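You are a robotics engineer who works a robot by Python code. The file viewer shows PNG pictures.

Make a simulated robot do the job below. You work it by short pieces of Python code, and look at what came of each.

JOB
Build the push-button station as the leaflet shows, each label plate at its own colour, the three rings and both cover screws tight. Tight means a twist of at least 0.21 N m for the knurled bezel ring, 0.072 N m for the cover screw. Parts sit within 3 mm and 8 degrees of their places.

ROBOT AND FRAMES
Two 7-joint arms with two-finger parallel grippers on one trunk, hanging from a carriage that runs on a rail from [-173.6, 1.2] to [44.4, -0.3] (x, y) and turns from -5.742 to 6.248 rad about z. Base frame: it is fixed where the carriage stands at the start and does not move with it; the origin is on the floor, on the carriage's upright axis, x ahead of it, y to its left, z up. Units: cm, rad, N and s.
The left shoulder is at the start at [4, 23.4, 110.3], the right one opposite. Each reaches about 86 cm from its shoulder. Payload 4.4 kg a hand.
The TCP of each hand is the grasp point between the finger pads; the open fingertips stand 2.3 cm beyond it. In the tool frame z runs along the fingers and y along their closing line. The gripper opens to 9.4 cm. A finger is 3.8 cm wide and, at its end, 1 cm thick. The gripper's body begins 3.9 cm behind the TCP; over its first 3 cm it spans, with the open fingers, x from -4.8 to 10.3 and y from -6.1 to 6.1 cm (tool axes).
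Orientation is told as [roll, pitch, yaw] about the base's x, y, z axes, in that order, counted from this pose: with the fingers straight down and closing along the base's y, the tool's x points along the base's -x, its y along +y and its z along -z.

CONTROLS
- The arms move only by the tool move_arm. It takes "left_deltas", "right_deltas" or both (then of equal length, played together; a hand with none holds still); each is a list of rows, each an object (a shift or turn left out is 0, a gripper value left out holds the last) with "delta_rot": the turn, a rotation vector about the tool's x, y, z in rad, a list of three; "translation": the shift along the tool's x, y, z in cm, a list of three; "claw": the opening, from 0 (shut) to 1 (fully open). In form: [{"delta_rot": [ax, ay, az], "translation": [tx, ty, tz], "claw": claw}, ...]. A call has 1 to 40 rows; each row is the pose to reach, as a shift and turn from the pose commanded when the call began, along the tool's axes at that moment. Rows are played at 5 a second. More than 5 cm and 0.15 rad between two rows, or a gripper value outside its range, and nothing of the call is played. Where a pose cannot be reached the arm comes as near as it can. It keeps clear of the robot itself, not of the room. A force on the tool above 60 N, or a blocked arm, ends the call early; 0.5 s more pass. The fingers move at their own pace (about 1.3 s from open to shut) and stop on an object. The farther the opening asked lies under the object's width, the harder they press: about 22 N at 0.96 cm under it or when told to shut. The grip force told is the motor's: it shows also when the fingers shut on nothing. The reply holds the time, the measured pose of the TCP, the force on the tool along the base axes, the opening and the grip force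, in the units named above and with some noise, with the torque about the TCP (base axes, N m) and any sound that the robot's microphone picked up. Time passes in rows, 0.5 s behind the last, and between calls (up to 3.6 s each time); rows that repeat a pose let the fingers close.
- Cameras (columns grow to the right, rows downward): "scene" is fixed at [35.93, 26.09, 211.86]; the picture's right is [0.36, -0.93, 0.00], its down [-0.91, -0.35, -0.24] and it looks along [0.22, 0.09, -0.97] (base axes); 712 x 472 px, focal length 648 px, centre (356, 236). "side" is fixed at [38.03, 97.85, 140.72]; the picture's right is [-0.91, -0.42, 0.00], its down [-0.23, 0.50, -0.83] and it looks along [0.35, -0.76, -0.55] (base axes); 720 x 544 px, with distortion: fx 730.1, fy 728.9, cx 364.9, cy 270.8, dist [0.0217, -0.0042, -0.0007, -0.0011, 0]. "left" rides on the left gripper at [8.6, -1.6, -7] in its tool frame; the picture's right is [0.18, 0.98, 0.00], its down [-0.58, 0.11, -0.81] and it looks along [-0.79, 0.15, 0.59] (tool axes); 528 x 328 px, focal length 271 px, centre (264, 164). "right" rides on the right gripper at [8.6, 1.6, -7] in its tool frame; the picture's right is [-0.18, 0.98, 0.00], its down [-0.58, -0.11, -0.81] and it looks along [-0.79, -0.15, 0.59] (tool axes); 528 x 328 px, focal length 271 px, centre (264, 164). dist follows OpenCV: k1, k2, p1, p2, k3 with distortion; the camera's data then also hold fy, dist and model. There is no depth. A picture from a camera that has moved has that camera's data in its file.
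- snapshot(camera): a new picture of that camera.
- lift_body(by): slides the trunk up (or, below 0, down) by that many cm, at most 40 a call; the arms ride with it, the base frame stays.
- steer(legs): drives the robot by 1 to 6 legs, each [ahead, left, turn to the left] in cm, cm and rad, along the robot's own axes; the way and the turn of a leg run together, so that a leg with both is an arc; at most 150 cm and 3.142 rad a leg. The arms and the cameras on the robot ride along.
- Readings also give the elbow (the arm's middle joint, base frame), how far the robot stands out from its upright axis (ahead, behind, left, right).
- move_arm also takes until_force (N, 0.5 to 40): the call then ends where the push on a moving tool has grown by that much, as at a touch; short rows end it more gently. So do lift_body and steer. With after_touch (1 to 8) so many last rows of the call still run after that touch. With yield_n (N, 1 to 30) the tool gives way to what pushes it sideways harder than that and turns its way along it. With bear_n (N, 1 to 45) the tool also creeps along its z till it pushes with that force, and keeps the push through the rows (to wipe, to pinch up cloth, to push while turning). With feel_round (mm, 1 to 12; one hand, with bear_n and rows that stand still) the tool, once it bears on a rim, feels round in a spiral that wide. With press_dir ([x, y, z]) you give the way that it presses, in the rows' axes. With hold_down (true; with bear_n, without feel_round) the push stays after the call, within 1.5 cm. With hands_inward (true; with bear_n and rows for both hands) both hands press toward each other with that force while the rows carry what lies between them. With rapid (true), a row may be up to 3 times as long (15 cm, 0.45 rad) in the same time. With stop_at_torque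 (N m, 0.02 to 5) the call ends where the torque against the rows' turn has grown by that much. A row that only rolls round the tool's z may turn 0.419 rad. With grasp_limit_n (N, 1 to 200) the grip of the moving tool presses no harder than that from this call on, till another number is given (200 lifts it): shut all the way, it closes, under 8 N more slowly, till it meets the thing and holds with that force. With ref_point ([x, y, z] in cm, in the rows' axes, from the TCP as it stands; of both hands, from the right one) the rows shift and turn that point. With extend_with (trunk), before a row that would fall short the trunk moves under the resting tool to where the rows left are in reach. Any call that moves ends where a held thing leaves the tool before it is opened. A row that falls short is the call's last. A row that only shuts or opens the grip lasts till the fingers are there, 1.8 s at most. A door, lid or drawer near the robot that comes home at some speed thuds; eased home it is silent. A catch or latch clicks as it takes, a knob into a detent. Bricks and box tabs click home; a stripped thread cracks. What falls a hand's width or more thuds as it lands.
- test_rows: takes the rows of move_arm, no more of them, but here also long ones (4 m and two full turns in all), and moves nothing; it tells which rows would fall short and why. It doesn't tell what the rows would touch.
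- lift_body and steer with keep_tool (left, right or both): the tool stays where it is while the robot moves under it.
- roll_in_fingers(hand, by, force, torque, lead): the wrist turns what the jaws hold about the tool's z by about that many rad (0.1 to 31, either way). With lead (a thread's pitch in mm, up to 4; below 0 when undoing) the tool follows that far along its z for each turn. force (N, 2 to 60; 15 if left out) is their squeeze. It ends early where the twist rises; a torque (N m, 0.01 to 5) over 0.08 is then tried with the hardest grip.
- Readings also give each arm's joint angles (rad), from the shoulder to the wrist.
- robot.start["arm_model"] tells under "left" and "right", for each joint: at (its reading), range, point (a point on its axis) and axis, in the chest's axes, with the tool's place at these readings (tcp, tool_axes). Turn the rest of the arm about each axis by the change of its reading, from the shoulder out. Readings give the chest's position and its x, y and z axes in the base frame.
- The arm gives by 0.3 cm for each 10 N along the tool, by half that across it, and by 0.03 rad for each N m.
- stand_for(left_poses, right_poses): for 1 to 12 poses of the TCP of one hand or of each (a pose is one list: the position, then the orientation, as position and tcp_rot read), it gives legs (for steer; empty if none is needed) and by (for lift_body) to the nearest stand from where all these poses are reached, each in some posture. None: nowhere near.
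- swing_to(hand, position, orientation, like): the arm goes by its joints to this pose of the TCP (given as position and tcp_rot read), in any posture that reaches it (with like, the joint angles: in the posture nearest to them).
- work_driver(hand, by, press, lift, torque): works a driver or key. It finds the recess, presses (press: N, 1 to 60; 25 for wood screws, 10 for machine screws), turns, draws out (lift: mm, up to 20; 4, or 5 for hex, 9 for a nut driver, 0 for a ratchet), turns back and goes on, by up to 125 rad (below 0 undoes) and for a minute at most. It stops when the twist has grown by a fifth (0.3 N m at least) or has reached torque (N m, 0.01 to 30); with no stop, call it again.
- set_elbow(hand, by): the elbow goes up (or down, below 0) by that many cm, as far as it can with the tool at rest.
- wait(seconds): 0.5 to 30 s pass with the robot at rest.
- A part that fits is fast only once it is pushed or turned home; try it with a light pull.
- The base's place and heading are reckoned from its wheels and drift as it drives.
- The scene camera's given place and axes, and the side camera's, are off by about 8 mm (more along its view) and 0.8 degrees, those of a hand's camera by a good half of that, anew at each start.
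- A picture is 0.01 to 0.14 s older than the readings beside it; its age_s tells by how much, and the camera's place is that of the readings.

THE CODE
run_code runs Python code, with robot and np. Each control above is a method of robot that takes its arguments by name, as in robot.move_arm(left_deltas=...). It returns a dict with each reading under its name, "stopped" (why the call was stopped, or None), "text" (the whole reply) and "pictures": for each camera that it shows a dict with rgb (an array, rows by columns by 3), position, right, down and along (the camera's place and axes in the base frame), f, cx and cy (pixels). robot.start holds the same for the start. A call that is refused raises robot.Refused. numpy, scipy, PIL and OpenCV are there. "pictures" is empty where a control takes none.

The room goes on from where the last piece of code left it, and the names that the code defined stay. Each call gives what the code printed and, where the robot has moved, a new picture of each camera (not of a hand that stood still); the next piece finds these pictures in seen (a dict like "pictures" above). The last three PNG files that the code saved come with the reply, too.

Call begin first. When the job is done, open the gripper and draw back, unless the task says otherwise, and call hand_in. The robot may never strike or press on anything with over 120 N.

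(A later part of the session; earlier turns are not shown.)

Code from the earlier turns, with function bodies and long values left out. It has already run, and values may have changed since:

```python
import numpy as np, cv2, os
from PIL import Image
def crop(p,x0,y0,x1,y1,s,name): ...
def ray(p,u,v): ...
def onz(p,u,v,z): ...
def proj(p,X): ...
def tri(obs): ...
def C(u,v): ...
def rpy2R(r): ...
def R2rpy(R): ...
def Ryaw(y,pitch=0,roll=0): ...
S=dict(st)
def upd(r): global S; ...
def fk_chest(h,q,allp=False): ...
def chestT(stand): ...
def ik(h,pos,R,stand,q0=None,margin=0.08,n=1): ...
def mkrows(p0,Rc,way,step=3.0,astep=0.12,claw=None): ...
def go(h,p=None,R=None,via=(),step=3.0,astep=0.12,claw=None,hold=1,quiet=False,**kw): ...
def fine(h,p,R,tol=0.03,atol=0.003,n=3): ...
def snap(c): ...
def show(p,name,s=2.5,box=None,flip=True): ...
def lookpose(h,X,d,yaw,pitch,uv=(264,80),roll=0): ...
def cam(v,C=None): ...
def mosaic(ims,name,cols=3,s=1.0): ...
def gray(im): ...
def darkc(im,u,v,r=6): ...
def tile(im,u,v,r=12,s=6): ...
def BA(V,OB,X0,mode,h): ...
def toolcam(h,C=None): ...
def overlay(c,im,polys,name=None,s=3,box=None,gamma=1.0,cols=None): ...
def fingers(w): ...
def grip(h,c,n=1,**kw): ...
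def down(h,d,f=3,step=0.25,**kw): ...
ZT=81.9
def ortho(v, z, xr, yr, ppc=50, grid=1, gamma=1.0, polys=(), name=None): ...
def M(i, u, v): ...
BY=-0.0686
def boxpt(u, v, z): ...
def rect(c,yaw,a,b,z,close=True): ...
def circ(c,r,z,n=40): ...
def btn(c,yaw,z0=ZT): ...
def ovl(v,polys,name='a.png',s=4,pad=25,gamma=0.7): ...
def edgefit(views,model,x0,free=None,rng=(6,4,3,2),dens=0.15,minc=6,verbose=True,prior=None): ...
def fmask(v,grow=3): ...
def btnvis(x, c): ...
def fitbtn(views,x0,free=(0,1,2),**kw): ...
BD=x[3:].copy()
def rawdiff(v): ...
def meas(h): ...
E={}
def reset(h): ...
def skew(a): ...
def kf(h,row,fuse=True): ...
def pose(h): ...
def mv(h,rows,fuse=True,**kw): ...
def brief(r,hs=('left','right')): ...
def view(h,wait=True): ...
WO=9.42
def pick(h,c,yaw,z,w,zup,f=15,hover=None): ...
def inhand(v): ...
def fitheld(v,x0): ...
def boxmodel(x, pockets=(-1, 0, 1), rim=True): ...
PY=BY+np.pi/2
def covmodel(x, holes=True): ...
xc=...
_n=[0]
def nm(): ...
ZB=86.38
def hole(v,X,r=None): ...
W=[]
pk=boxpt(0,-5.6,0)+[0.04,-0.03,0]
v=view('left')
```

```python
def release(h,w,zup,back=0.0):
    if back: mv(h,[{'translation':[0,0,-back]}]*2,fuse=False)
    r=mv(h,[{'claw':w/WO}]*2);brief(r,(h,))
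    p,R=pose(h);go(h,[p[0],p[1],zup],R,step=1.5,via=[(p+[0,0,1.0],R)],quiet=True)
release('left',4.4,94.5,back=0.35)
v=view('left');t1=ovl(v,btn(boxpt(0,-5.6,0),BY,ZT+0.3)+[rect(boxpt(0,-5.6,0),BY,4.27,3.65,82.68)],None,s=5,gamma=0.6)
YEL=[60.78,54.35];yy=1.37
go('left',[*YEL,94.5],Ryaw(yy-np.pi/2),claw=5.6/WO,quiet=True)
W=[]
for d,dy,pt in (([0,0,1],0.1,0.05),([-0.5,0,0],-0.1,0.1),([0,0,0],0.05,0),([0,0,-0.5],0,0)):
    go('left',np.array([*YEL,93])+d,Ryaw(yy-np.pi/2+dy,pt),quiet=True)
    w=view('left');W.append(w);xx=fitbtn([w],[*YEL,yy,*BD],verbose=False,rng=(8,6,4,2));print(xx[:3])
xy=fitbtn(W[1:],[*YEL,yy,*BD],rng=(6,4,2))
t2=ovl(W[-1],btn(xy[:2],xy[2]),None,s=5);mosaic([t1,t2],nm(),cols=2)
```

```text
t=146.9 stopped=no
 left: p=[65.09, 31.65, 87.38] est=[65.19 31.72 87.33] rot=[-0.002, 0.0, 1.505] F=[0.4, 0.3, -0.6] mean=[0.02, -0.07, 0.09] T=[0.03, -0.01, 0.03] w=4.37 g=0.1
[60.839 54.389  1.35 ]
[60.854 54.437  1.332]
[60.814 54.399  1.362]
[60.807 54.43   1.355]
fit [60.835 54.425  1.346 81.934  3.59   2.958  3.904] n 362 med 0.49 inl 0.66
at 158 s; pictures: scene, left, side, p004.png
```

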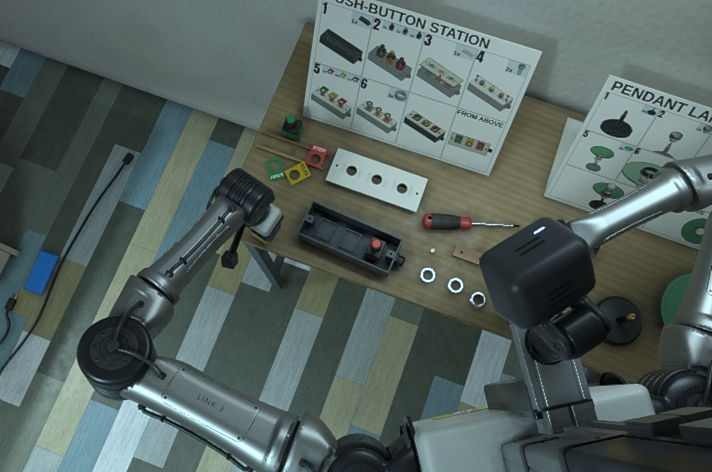

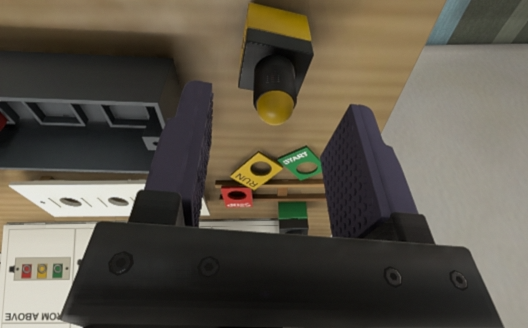

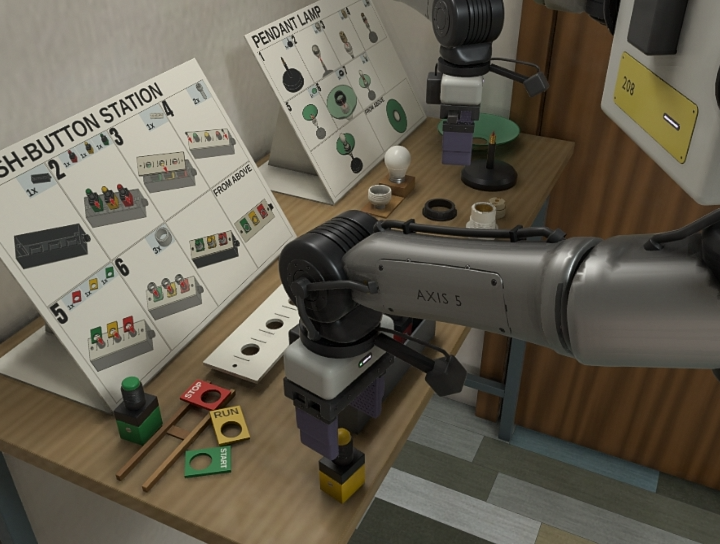

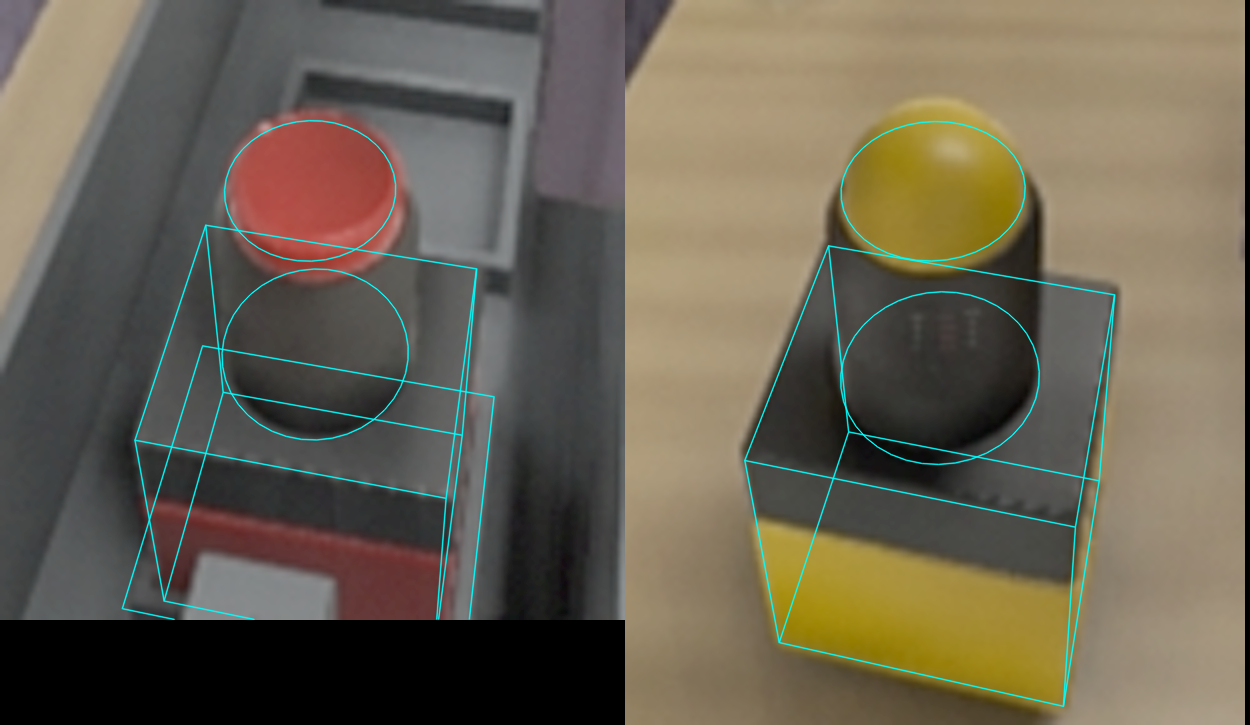

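```python
pick('left',[60.82,54.42],1.355-np.pi/2,87.0,5.0,96,hover=91.5)
v=view('left');xh,t1=fitheld(v,[0,0,-1.17,0])
pk=boxpt(0,0,0)+[0.04,-0.03,0]
go('left',[pk[0],pk[1]+1,96],Ryaw(PY),quiet=True)
W=[]
for d,dy,pt in (([0,0.5,1],0.05,0),([0,0,0],0,0.0)):
    go('left',np.array([pk[0],pk[1],93])+d,Ryaw(PY+dy,pt),quiet=True)
    w=view('left');W.append(w)
t2=ovl(w,[rect(boxpt(0,0,0),BY,4.27,3.65,82.68),rect(boxpt(0,0,0),BY,7.6,20,ZB),circ(boxpt(0,8.9,0),0.22,ZB)],None,s=3,gamma=0.6)
mosaic([t1,t2],nm(),cols=2)
```

```text
t=161.0 stopped=no
 left: p=[60.73, 54.33, 86.87] est=[60.8  54.4  86.98] rot=[0.003, -0.003, -0.215] F=[0.6, 0.5, 0.7] mean=None T=[0.04, 0.01, 0.0] w=4.95 g=0.1
t=162.2 stopped=no
 left: p=[60.73, 54.33, 86.87] est=[60.8  54.4  86.98] rot=[0.003, -0.003, -0.215] F=[0.8, 0.3, -0.1] mean=[-0.01, -0.05, 0.07] T=[0.0, 0.01, 0.01] w=3.55 g=14.1
t=164.0 stopped=no
 left: p=[60.81, 54.36, 96.01] est=[60.82 54.41 96.  ] rot=[0.003, -0.003, -0.217] F=[0.1, 0.0, -0.6] mean=None T=[0.0, -0.01, -0.02] w=3.58 g=13.9
fit [ 0.063 -0.057 -1.17   0.   ] n 131 med 0.51 inl 0.69
at 170 s; pictures: scene, left, side, p005.png
```

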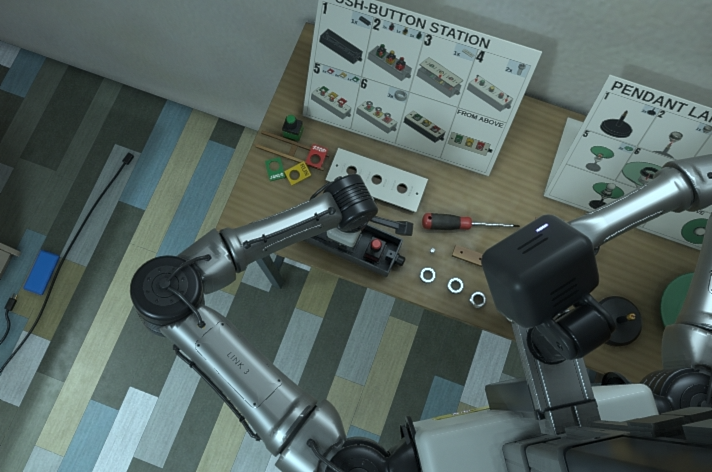

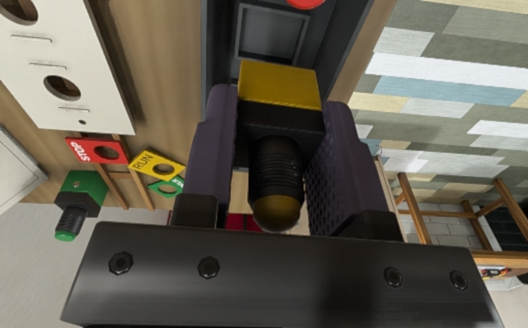

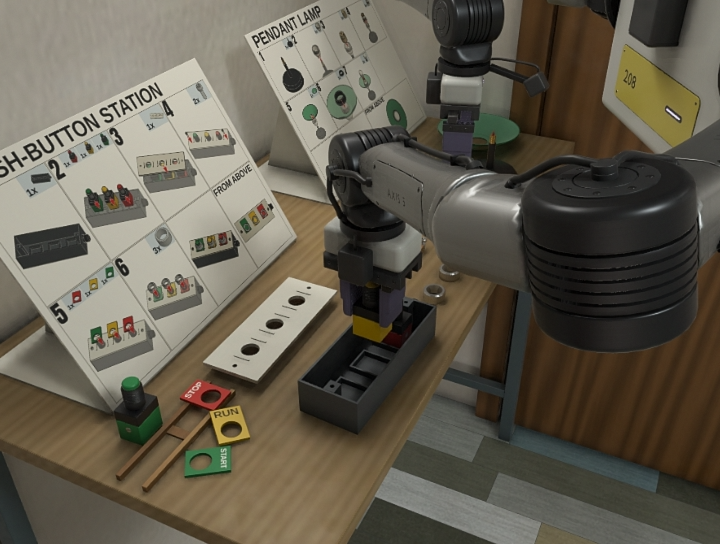

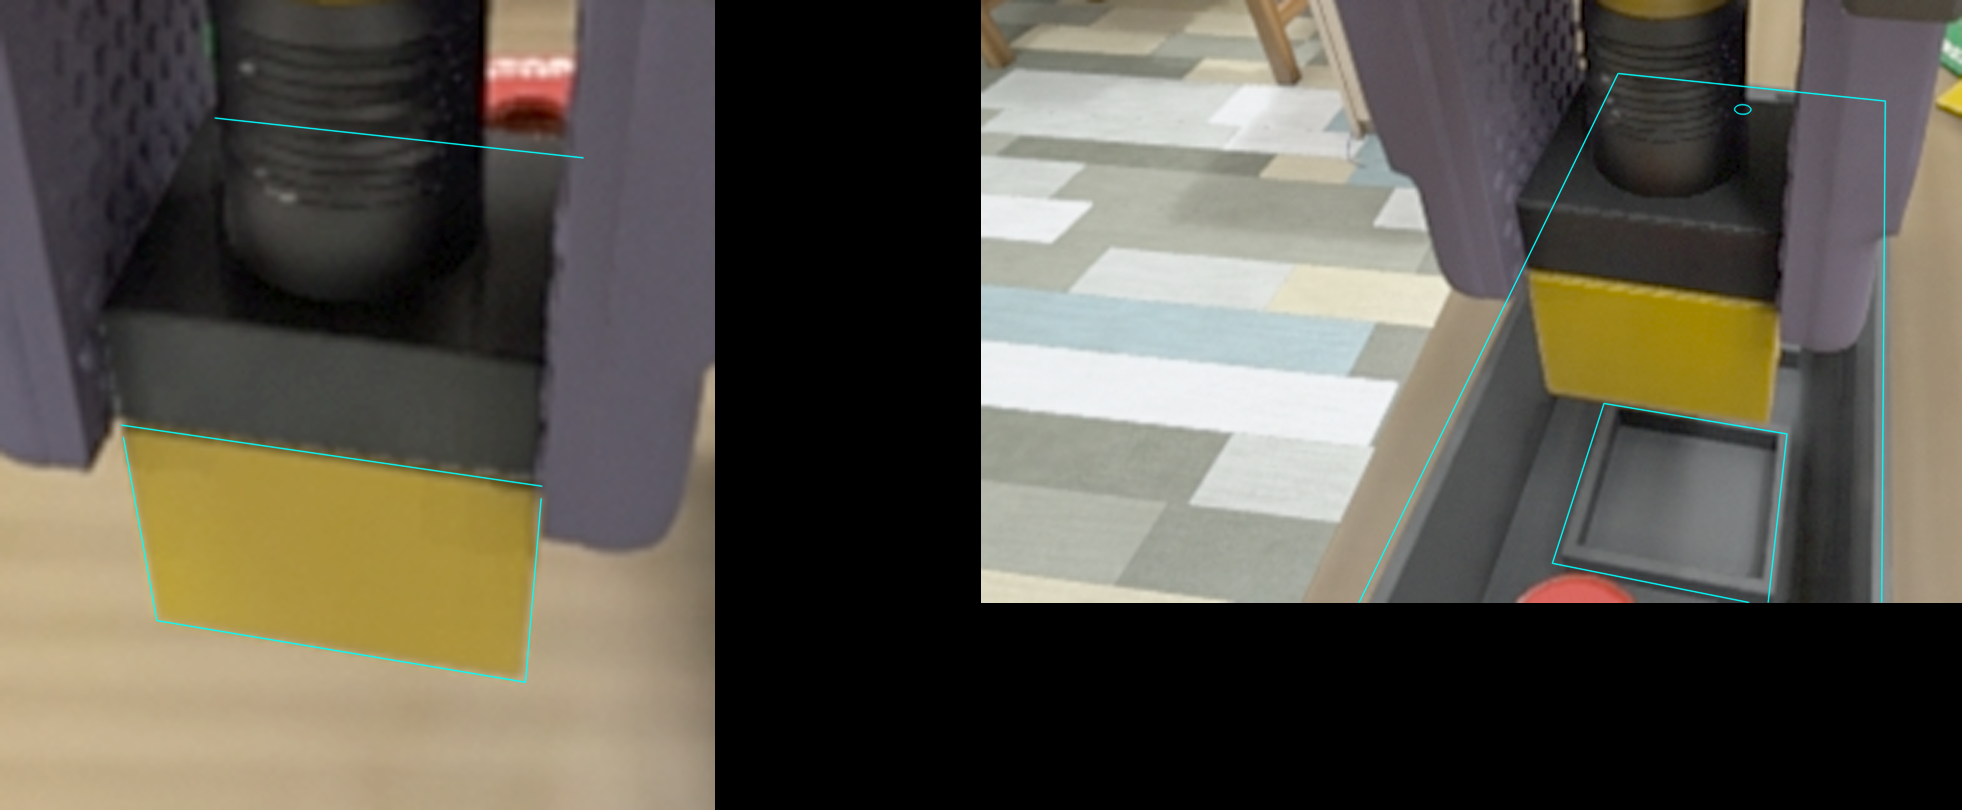

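```python
pk=boxpt(0,0,0)+[0.07,-0.07,0]
go('left',[pk[0],pk[1],88.4],Ryaw(PY),step=0.6,until_force=4)
r=down('left',1.6,f=3,step=0.08)
v=view('left');show(v,nm(),s=3,box=(130,0,430,240))
```

```text
t=172.7 stopped=no
 left: p=[65.46, 37.22, 88.26] est=[65.57 37.26 88.37] rot=[-0.002, 0.003, 1.5] F=[0.0, -0.3, -0.8] mean=None T=[0.02, 0.03, 0.0] w=3.58 g=13.9
t=176.4 stopped=stopped in row 16 (left hand): the force on the tool changed by as muc
 left: p=[65.5, 37.14, 87.42] est=[65.57 37.26 87.42] rot=[0.0, 0.001, 1.5] F=[0.0, 0.0, -0.1] mean=None T=[0.02, -0.01, -0.02] w=3.58 g=14.2
  * stopped in row 16 (left hand): the force on the tool changed by as much as was asked; the commanded pose now lies on the row's line, as far along as the tool got
at 177 s; pictures: scene, left, side, p006.png
```

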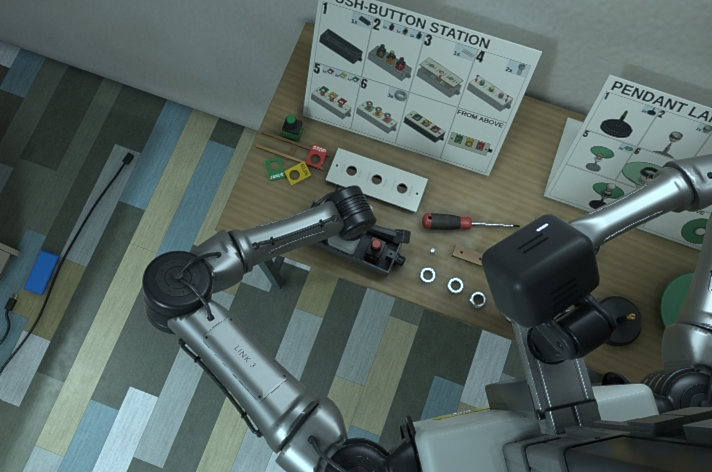

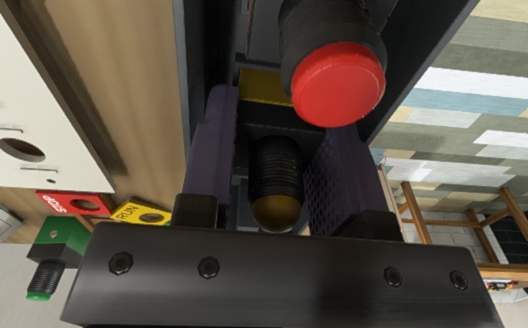

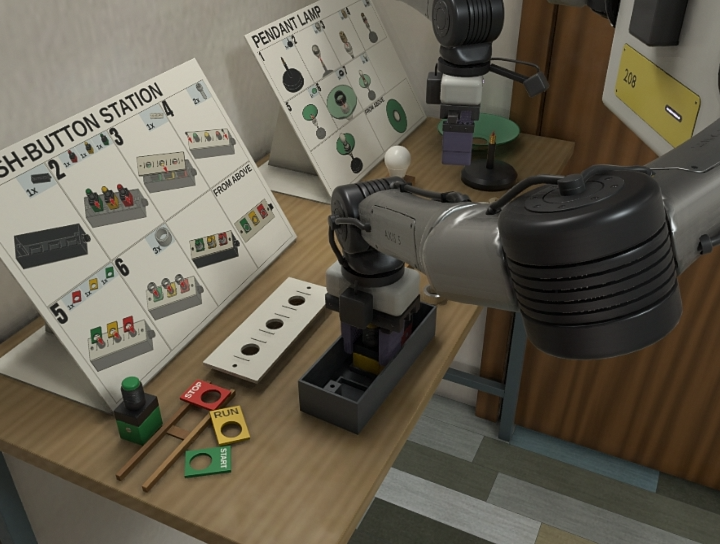

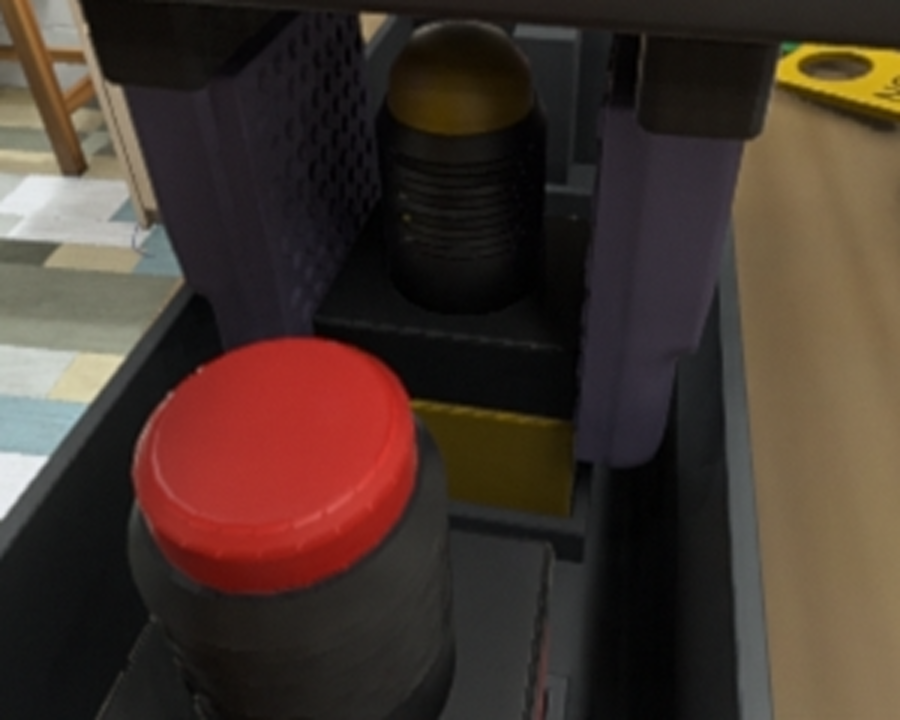

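```python
r=mv('left',[{'translation':[0,0,0.2]}]+[{'translation':[0,0,0.4]}]*3,fuse=False);brief(r,('left',))
release('left',4.4,95,back=0.38)
GRN=[84.25,57.1];gy=1.62
go('left',[81,56.5,95],Ryaw(gy-np.pi/2),claw=5.6/WO,quiet=True)
W=[]
for d,dy,pt in (([-2.5,0,1],0.15,0.05),([-1.5,0,0.5],-0.1,0.05),([-0.5,0,0],0.05,0),([0,0,-0.5],0,0)):
    r=go('left',np.array([*GRN,93])+d,Ryaw(gy-np.pi/2+dy,pt),quiet=True)
    w=view('left');W.append(w);xx=fitbtn([w],[*GRN,gy,*BD],verbose=False,rng=(8,6,4,2));print(xx[:3],E['left']['inn'])
xg=fitbtn(W[1:],[*GRN,gy,*BD],rng=(6,4,2))
ovl(W[-1],btn(xg[:2],xg[2]),nm(),s=5,pad=50);print(S['left_joint angles'],S['chest position'])
```

```text
t=177.7 stopped=no
 left: p=[65.52, 37.14, 87.41] est=[65.57 37.26 87.02] rot=[0.002, 0.003, 1.501] F=[-2.7, -1.1, 9.8] mean=[-2.57, -1.0, 10.11] T=[0.0, 0.13, 0.06] w=3.58 g=13.9
t=179.2 stopped=no
 left: p=[65.52, 37.15, 87.42] est=[65.57 37.26 87.4 ] rot=[0.001, 0.003, 1.499] F=[-0.4, 0.2, -0.4] mean=[-0.19, 0.04, 0.25] T=[-0.01, 0.01, -0.02] w=4.35 g=0.1
[83.991 57.025  1.723] [ 0.03  -0.09  -0.17   0.    -0.005 -0.   ]
[84.019 57.031  1.62 ] [-0.12   0.01  -0.09  -0.002 -0.005 -0.002]
[84.112 57.054  1.683] [ 0.07  -0.08  -0.03  -0.002  0.005 -0.002]
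[84.151 57.038  1.653] [-0.02   0.01  -0.04  -0.001  0.004 -0.   ]
fit [84.125 57.048  1.638 81.934  3.59   2.958  3.904] n 366 med 0.41 inl 0.63
[1.471, 0.284, -1.731, 0.63, 1.667, -1.384, -0.157] [35.14, -0.23, 118.71]
at 190 s; pictures: scene, left, side, p007.png
```

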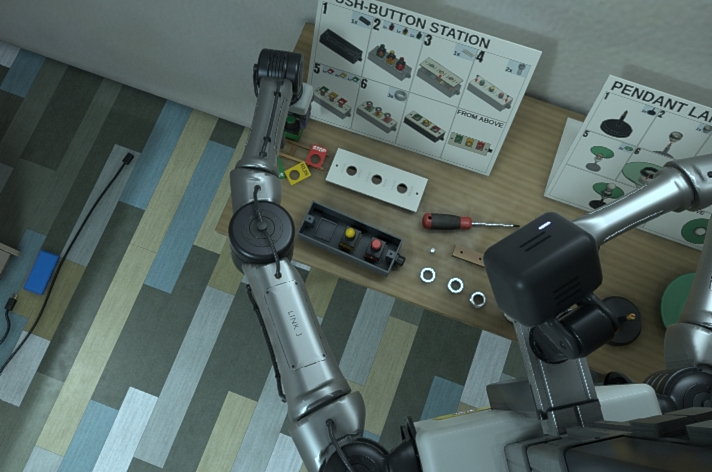

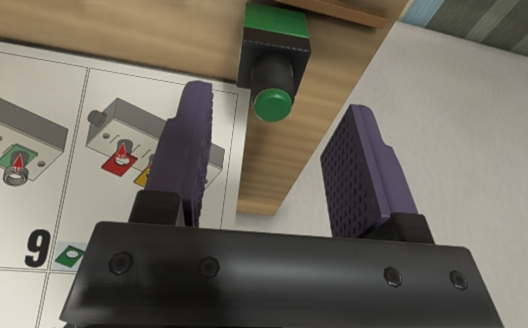

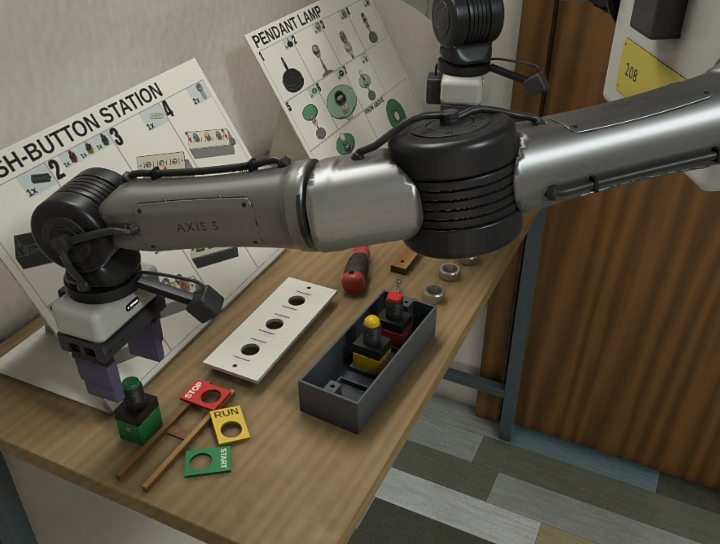

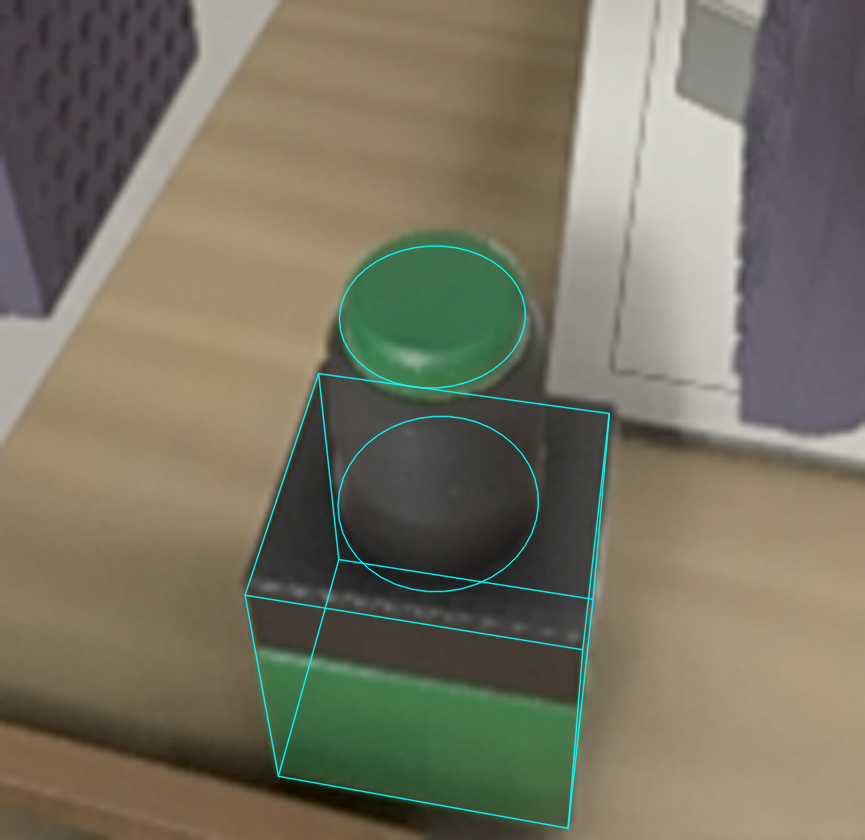

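```python
ok=pick('left',[84.24,57.04],1.63-np.pi/2,87.0,5.0,96,hover=91.5)
v=view('left');xh,t1=fitheld(v,[0,0,-1.17,0])
pk=boxpt(0,5.6,0)+[0.06,-0.02,0]
go('left',[pk[0],pk[1]+1,96],Ryaw(PY),quiet=True)
W=[]
for d,dy,pt in (([0,0.5,1],0.05,0),([0,0,0],0,0.0)):
    go('left',np.array([pk[0],pk[1],93])+d,Ryaw(PY+dy,pt),quiet=True)
    w=view('left');W.append(w)
t2=ovl(w,[rect(boxpt(0,5.6,0),BY,4.27,3.65,82.68),rect(boxpt(0,0,0),BY,7.6,20,ZB),circ(boxpt(0,8.9,0),0.22,ZB)],None,s=4,gamma=0.6)
mosaic([t1,t2],nm(),cols=2)
```

```text
t=192.8 stopped=no
 left: p=[84.31, 56.98, 87.0] est=[84.25 57.03 87.  ] rot=[-0.001, 0.004, 0.059] F=[0.2, -0.6, 0.4] mean=None T=[-0.02, -0.01, 0.01] w=4.93 g=0.0
t=194.1 stopped=no
 left: p=[84.26, 57.03, 87.01] est=[84.25 57.03 87.  ] rot=[0.002, 0.001, 0.057] F=[0.2, -0.3, 0.6] mean=[-0.01, -0.06, 0.11] T=[-0.01, -0.03, 0.04] w=3.56 g=15.2
t=195.6 stopped=no
 left: p=[84.17, 57.12, 96.14] est=[84.22 57.06 96.03] rot=[0.0, 0.001, 0.057] F=[0.3, -0.7, -0.5] mean=None T=[0.01, 0.0, 0.0] w=3.56 g=14.7
fit [-0.208 -0.07  -1.17   0.   ] n 150 med 0.4 inl 0.78
at 202 s; pictures: scene, left, side
```

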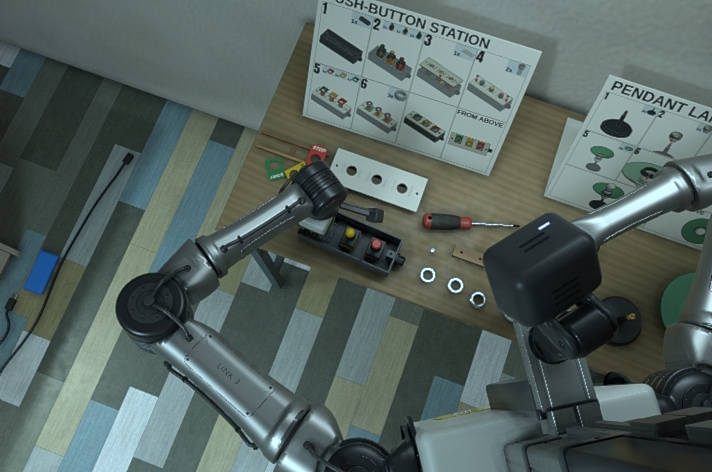

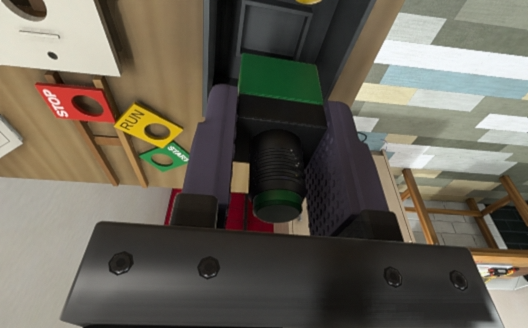

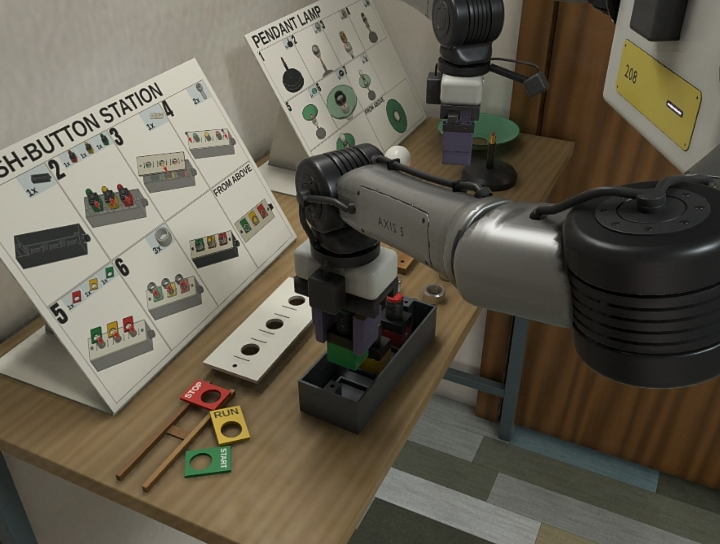

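```python
def mosaic(ims,name=None,cols=3,s=1.0):
    name=name or nm()
    ims=[cv2.resize(i,None,fx=s,fy=s,interpolation=cv2.INTER_CUBIC) if s!=1 else i for i in ims]
    H=max(i.shape[0] for i in ims);W=max(i.shape[1] for i in ims);cols=min(cols,len(ims))
    rows=(len(ims)+cols-1)//cols;M=np.zeros((H*rows,W*cols,3),np.uint8)
    for k,i in enumerate(ims): M[k//cols*H:k//cols*H+i.shape[0],k%cols*W:k%cols*W+i.shape[1]]=i
    f=min(1,1600/max(M.shape[:2]))
    if f<1: M=cv2.resize(M,None,fx=f,fy=f,interpolation=cv2.INTER_AREA)
    Image.fromarray(M).save(name)
t2=ovl(w,[rect(boxpt(0,5.6,0),BY,4.27,3.65,82.68)],None,s=6,gamma=0.6,pad=35)
xh,t1=fitheld(w,[-0.1,0,-1.17,0])
mosaic([t1,t2],cols=2)
```

```text
fit [-0.194 -0.027 -1.17   0.   ] n 146 med 0.47 inl 0.57
at 202 s; pictures: p009.png
```

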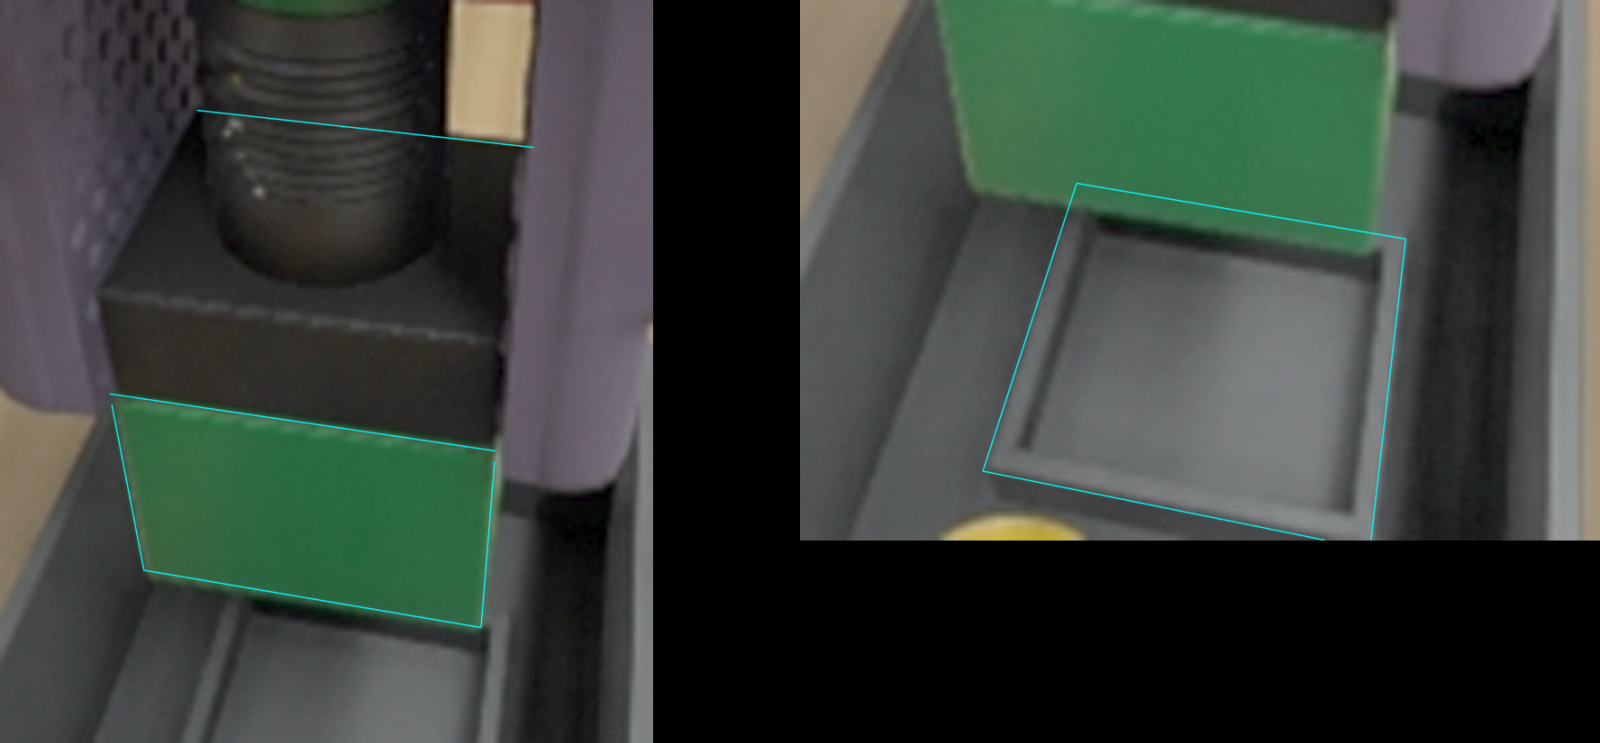

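```python
pk=boxpt(0,5.6+0.19,0)+[0.03,0.0,0]
go('left',[pk[0],pk[1],88.4],Ryaw(PY),step=0.6,until_force=4)
r=down('left',1.6,f=3,step=0.08)
v=view('left');show(v,nm(),s=3,box=(130,0,430,240))
```

```text
t=204.2 stopped=no
 left: p=[65.86, 43.05, 88.42] est=[65.93 43.1  88.4 ] rot=[-0.001, -0.001, 1.506] F=[0.4, -0.1, -1.1] mean=None T=[0.02, -0.01, 0.0] w=3.56 g=14.2
t=207.5 stopped=stopped in row 14 (left hand): the force on the tool changed by as muc
 left: p=[66.04, 43.06, 87.52] est=[65.93 43.1  87.52] rot=[-0.001, -0.001, 1.506] F=[-0.3, -0.2, -0.1] mean=None T=[0.01, 0.02, 0.01] w=3.56 g=14.2
  * stopped in row 14 (left hand): the force on the tool changed by as much as was asked; the commanded pose now lies on the row's line, as far along as the tool got
at 208 s; pictures: scene, left, side, p010.png
```

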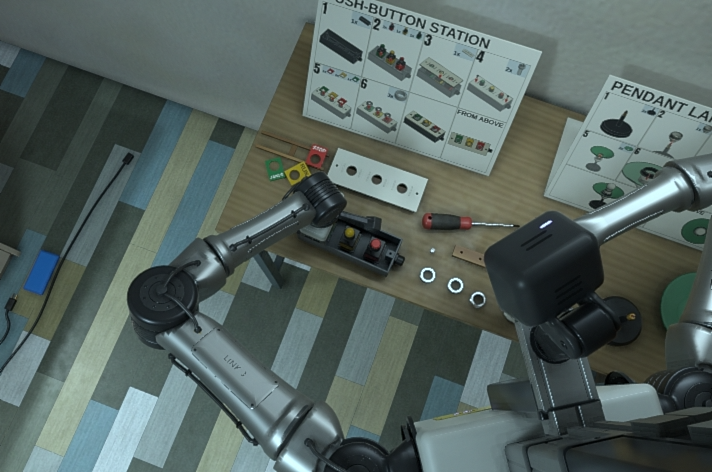

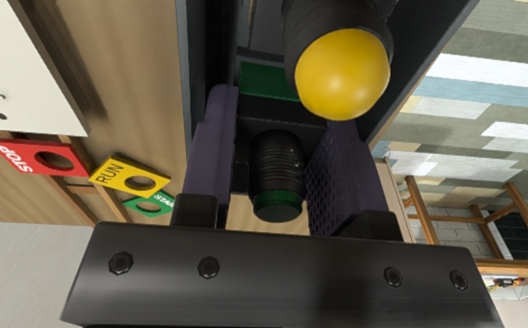

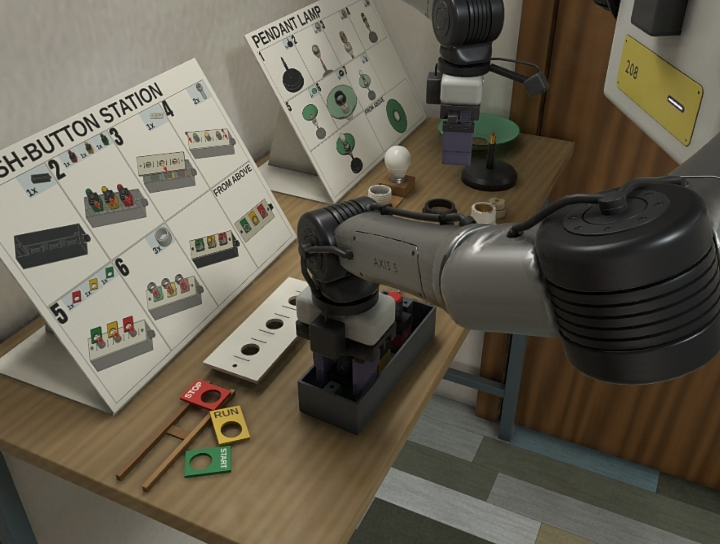

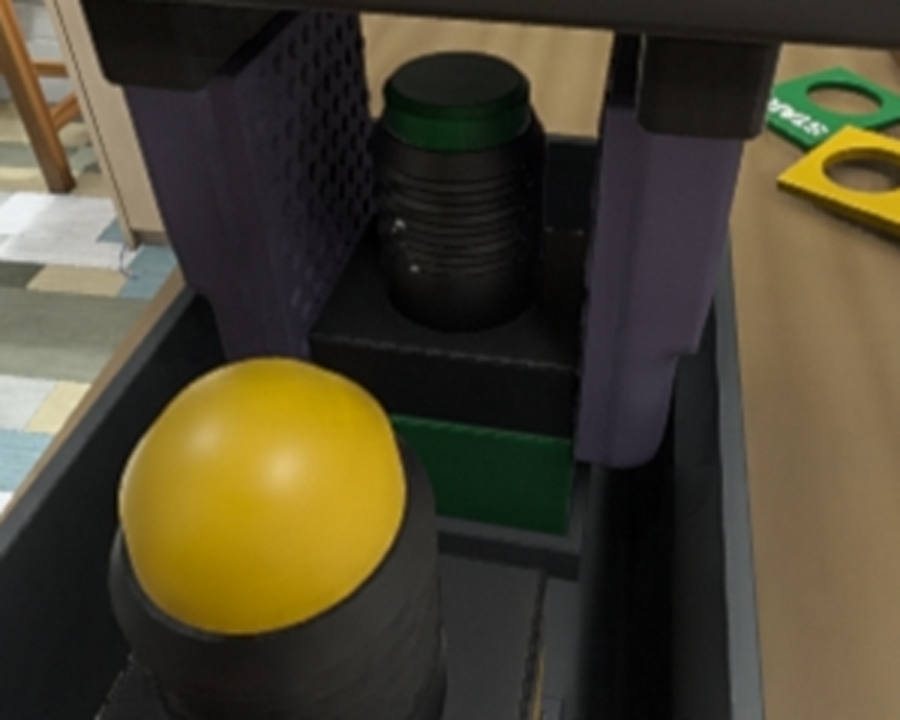

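```python
r=mv('left',[{'translation':[0,0,0.2]}]+[{'translation':[0,0,0.4]}]*3,fuse=False);brief(r,('left',))
release('left',4.4,96,back=0.38)
V3=[]
for X,d,y,pt,uv in [([65.5,37.3,86],22,0.5,0.4,(264,90)),([65.5,37.3,86],22,0,0.0,(264,90)),([65.5,37.3,86],21,0,0.6,(275,75)),([65.5,37.3,86],22,-0.5,0.3,(264,90))]:
    p,R=lookpose('left',X,d,y,pt,uv);go('left',p,R,quiet=True);V3.append(view('left'))
polys=[]
for k in(-1,0,1):
    c=boxpt(0,5.6*k,0);polys+=[rect(c,BY,3.6,3.0,ZT+0.35+3.9),circ(c,0.9,ZT+0.35+6.9)]
mosaic([ovl(w,polys,None,s=3.5,pad=15,gamma=0.6) for w in V3],cols=2)
```

```text
t=208.9 stopped=no
 left: p=[66.06, 43.07, 87.51] est=[65.93 43.1  87.12] rot=[0.001, -0.001, 1.505] F=[-2.7, -0.7, 9.4] mean=[-2.64, -1.5, 10.33] T=[0.0, 0.11, -0.03] w=3.56 g=13.8
t=210.4 stopped=no
 left: p=[66.03, 43.07, 87.52] est=[65.93 43.1  87.5 ] rot=[-0.001, -0.001, 1.506] F=[0.4, 0.0, 0.4] mean=[-0.11, 0.04, -0.17] T=[0.02, -0.01, 0.01] w=4.38 g=0.1
at 221 s; pictures: scene, left, side, p011.png
```

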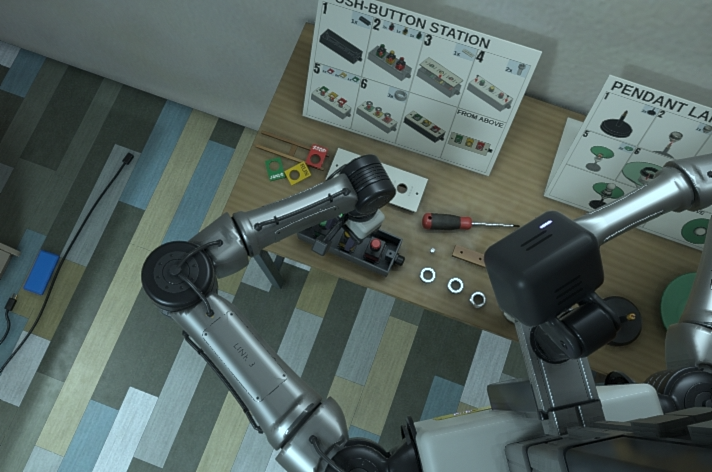

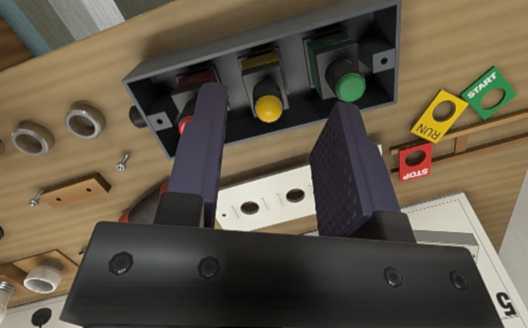

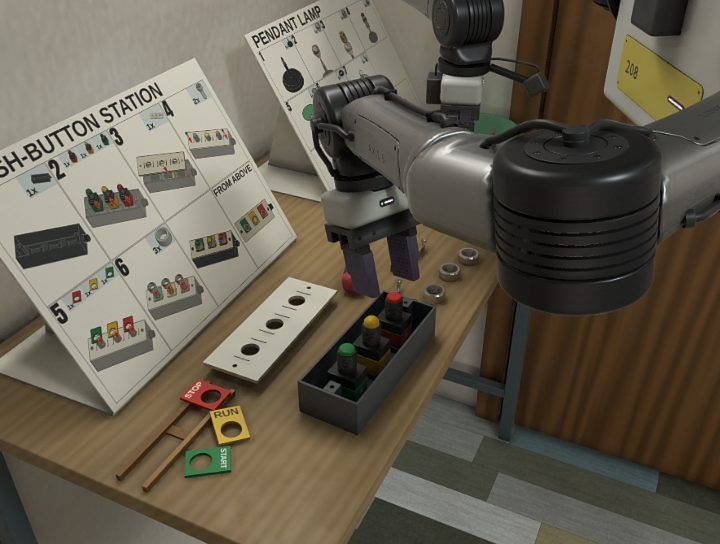

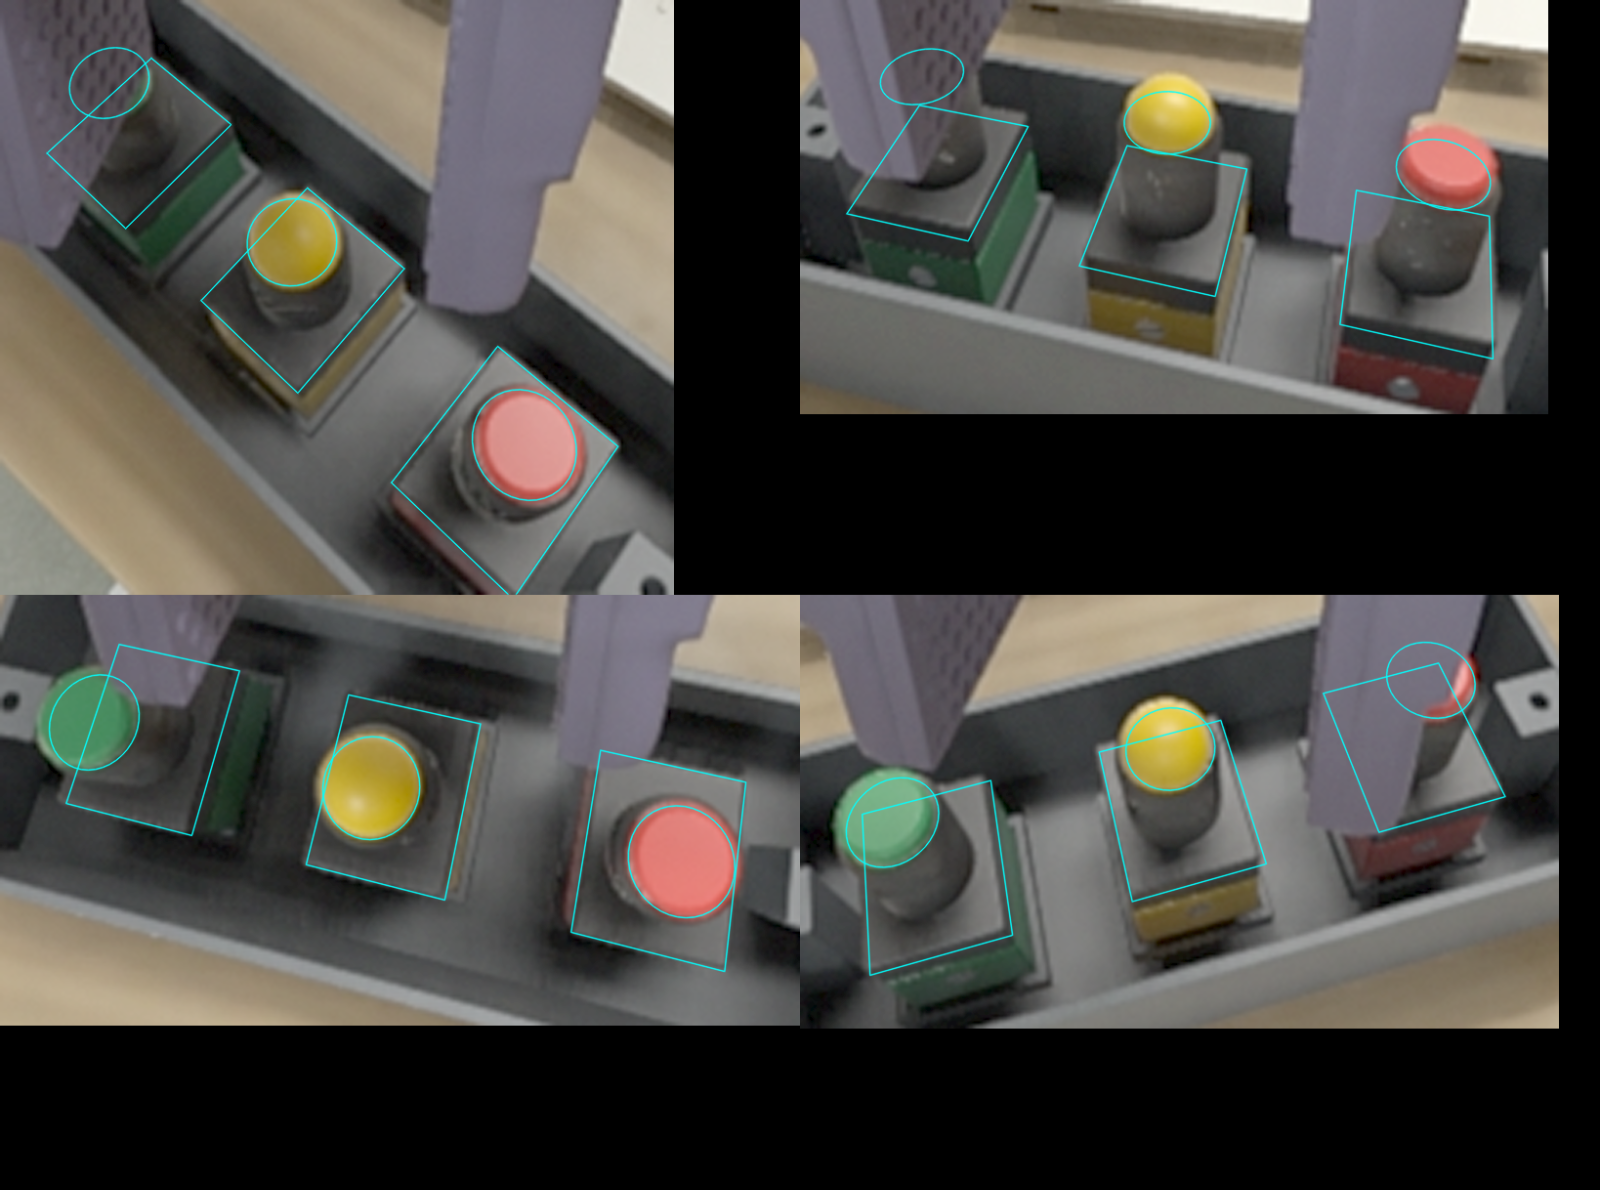

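```python
CV=[79.61,36.52];cy=-0.004
go('left',[77,36,96],Ryaw(0.6),claw=1,quiet=True)
W=[]
for d,dy,pt in (([0,-2,3],-0.3,0.3),([0,-3,1],0.15,0.15),([0,0,0],0,0.0),([0,0,-2.5],0,0)):
    go('left',np.array([*CV,91])+d,Ryaw(cy+np.pi/2+dy,pt),quiet=True)
    w=fmask(view('left'));W.append(w);xx=edgefit([w],lambda x,k:covmodel(x),xc,free=[0,1,2,3],rng=(5,3,2),dens=0.2)
xc1=edgefit(W[1:],lambda x,k:covmodel(x),xc,rng=(5,3,2),dens=0.2)
pl=covmodel(xc1);c=cam(w)
ex=[circ([xc1[0],xc1[1]+k*5.6],xc1[7],xc1[3]-0.4,24) for k in(-1,0,1)]
ovl(w,pl+ex,nm(),s=4,pad=5);
```

```text
fit [79.598 36.549 -0.    83.635  7.725 20.103  5.62   1.104  8.932  0.242] n 294 med 0.17 inl 0.91
fit [79.558 36.574 -0.    83.597  7.725 20.103  5.62   1.104  8.932  0.242] n 298 med 0.13 inl 0.93
fit [79.59  36.479 -0.005 83.612  7.725 20.103  5.62   1.104  8.932  0.242] n 234 med 0.11 inl 0.94
fit [79.574 36.573 -0.006 83.68   7.725 20.103  5.62   1.104  8.932  0.242] n 245 med 0.09 inl 0.96
fit [79.648 36.226 -0.004 84.014  7.497 19.735  5.497  1.114  8.722  0.245] n 769 med 0.19 inl 0.96
at 230 s; pictures: scene, left, side, p012.png
```

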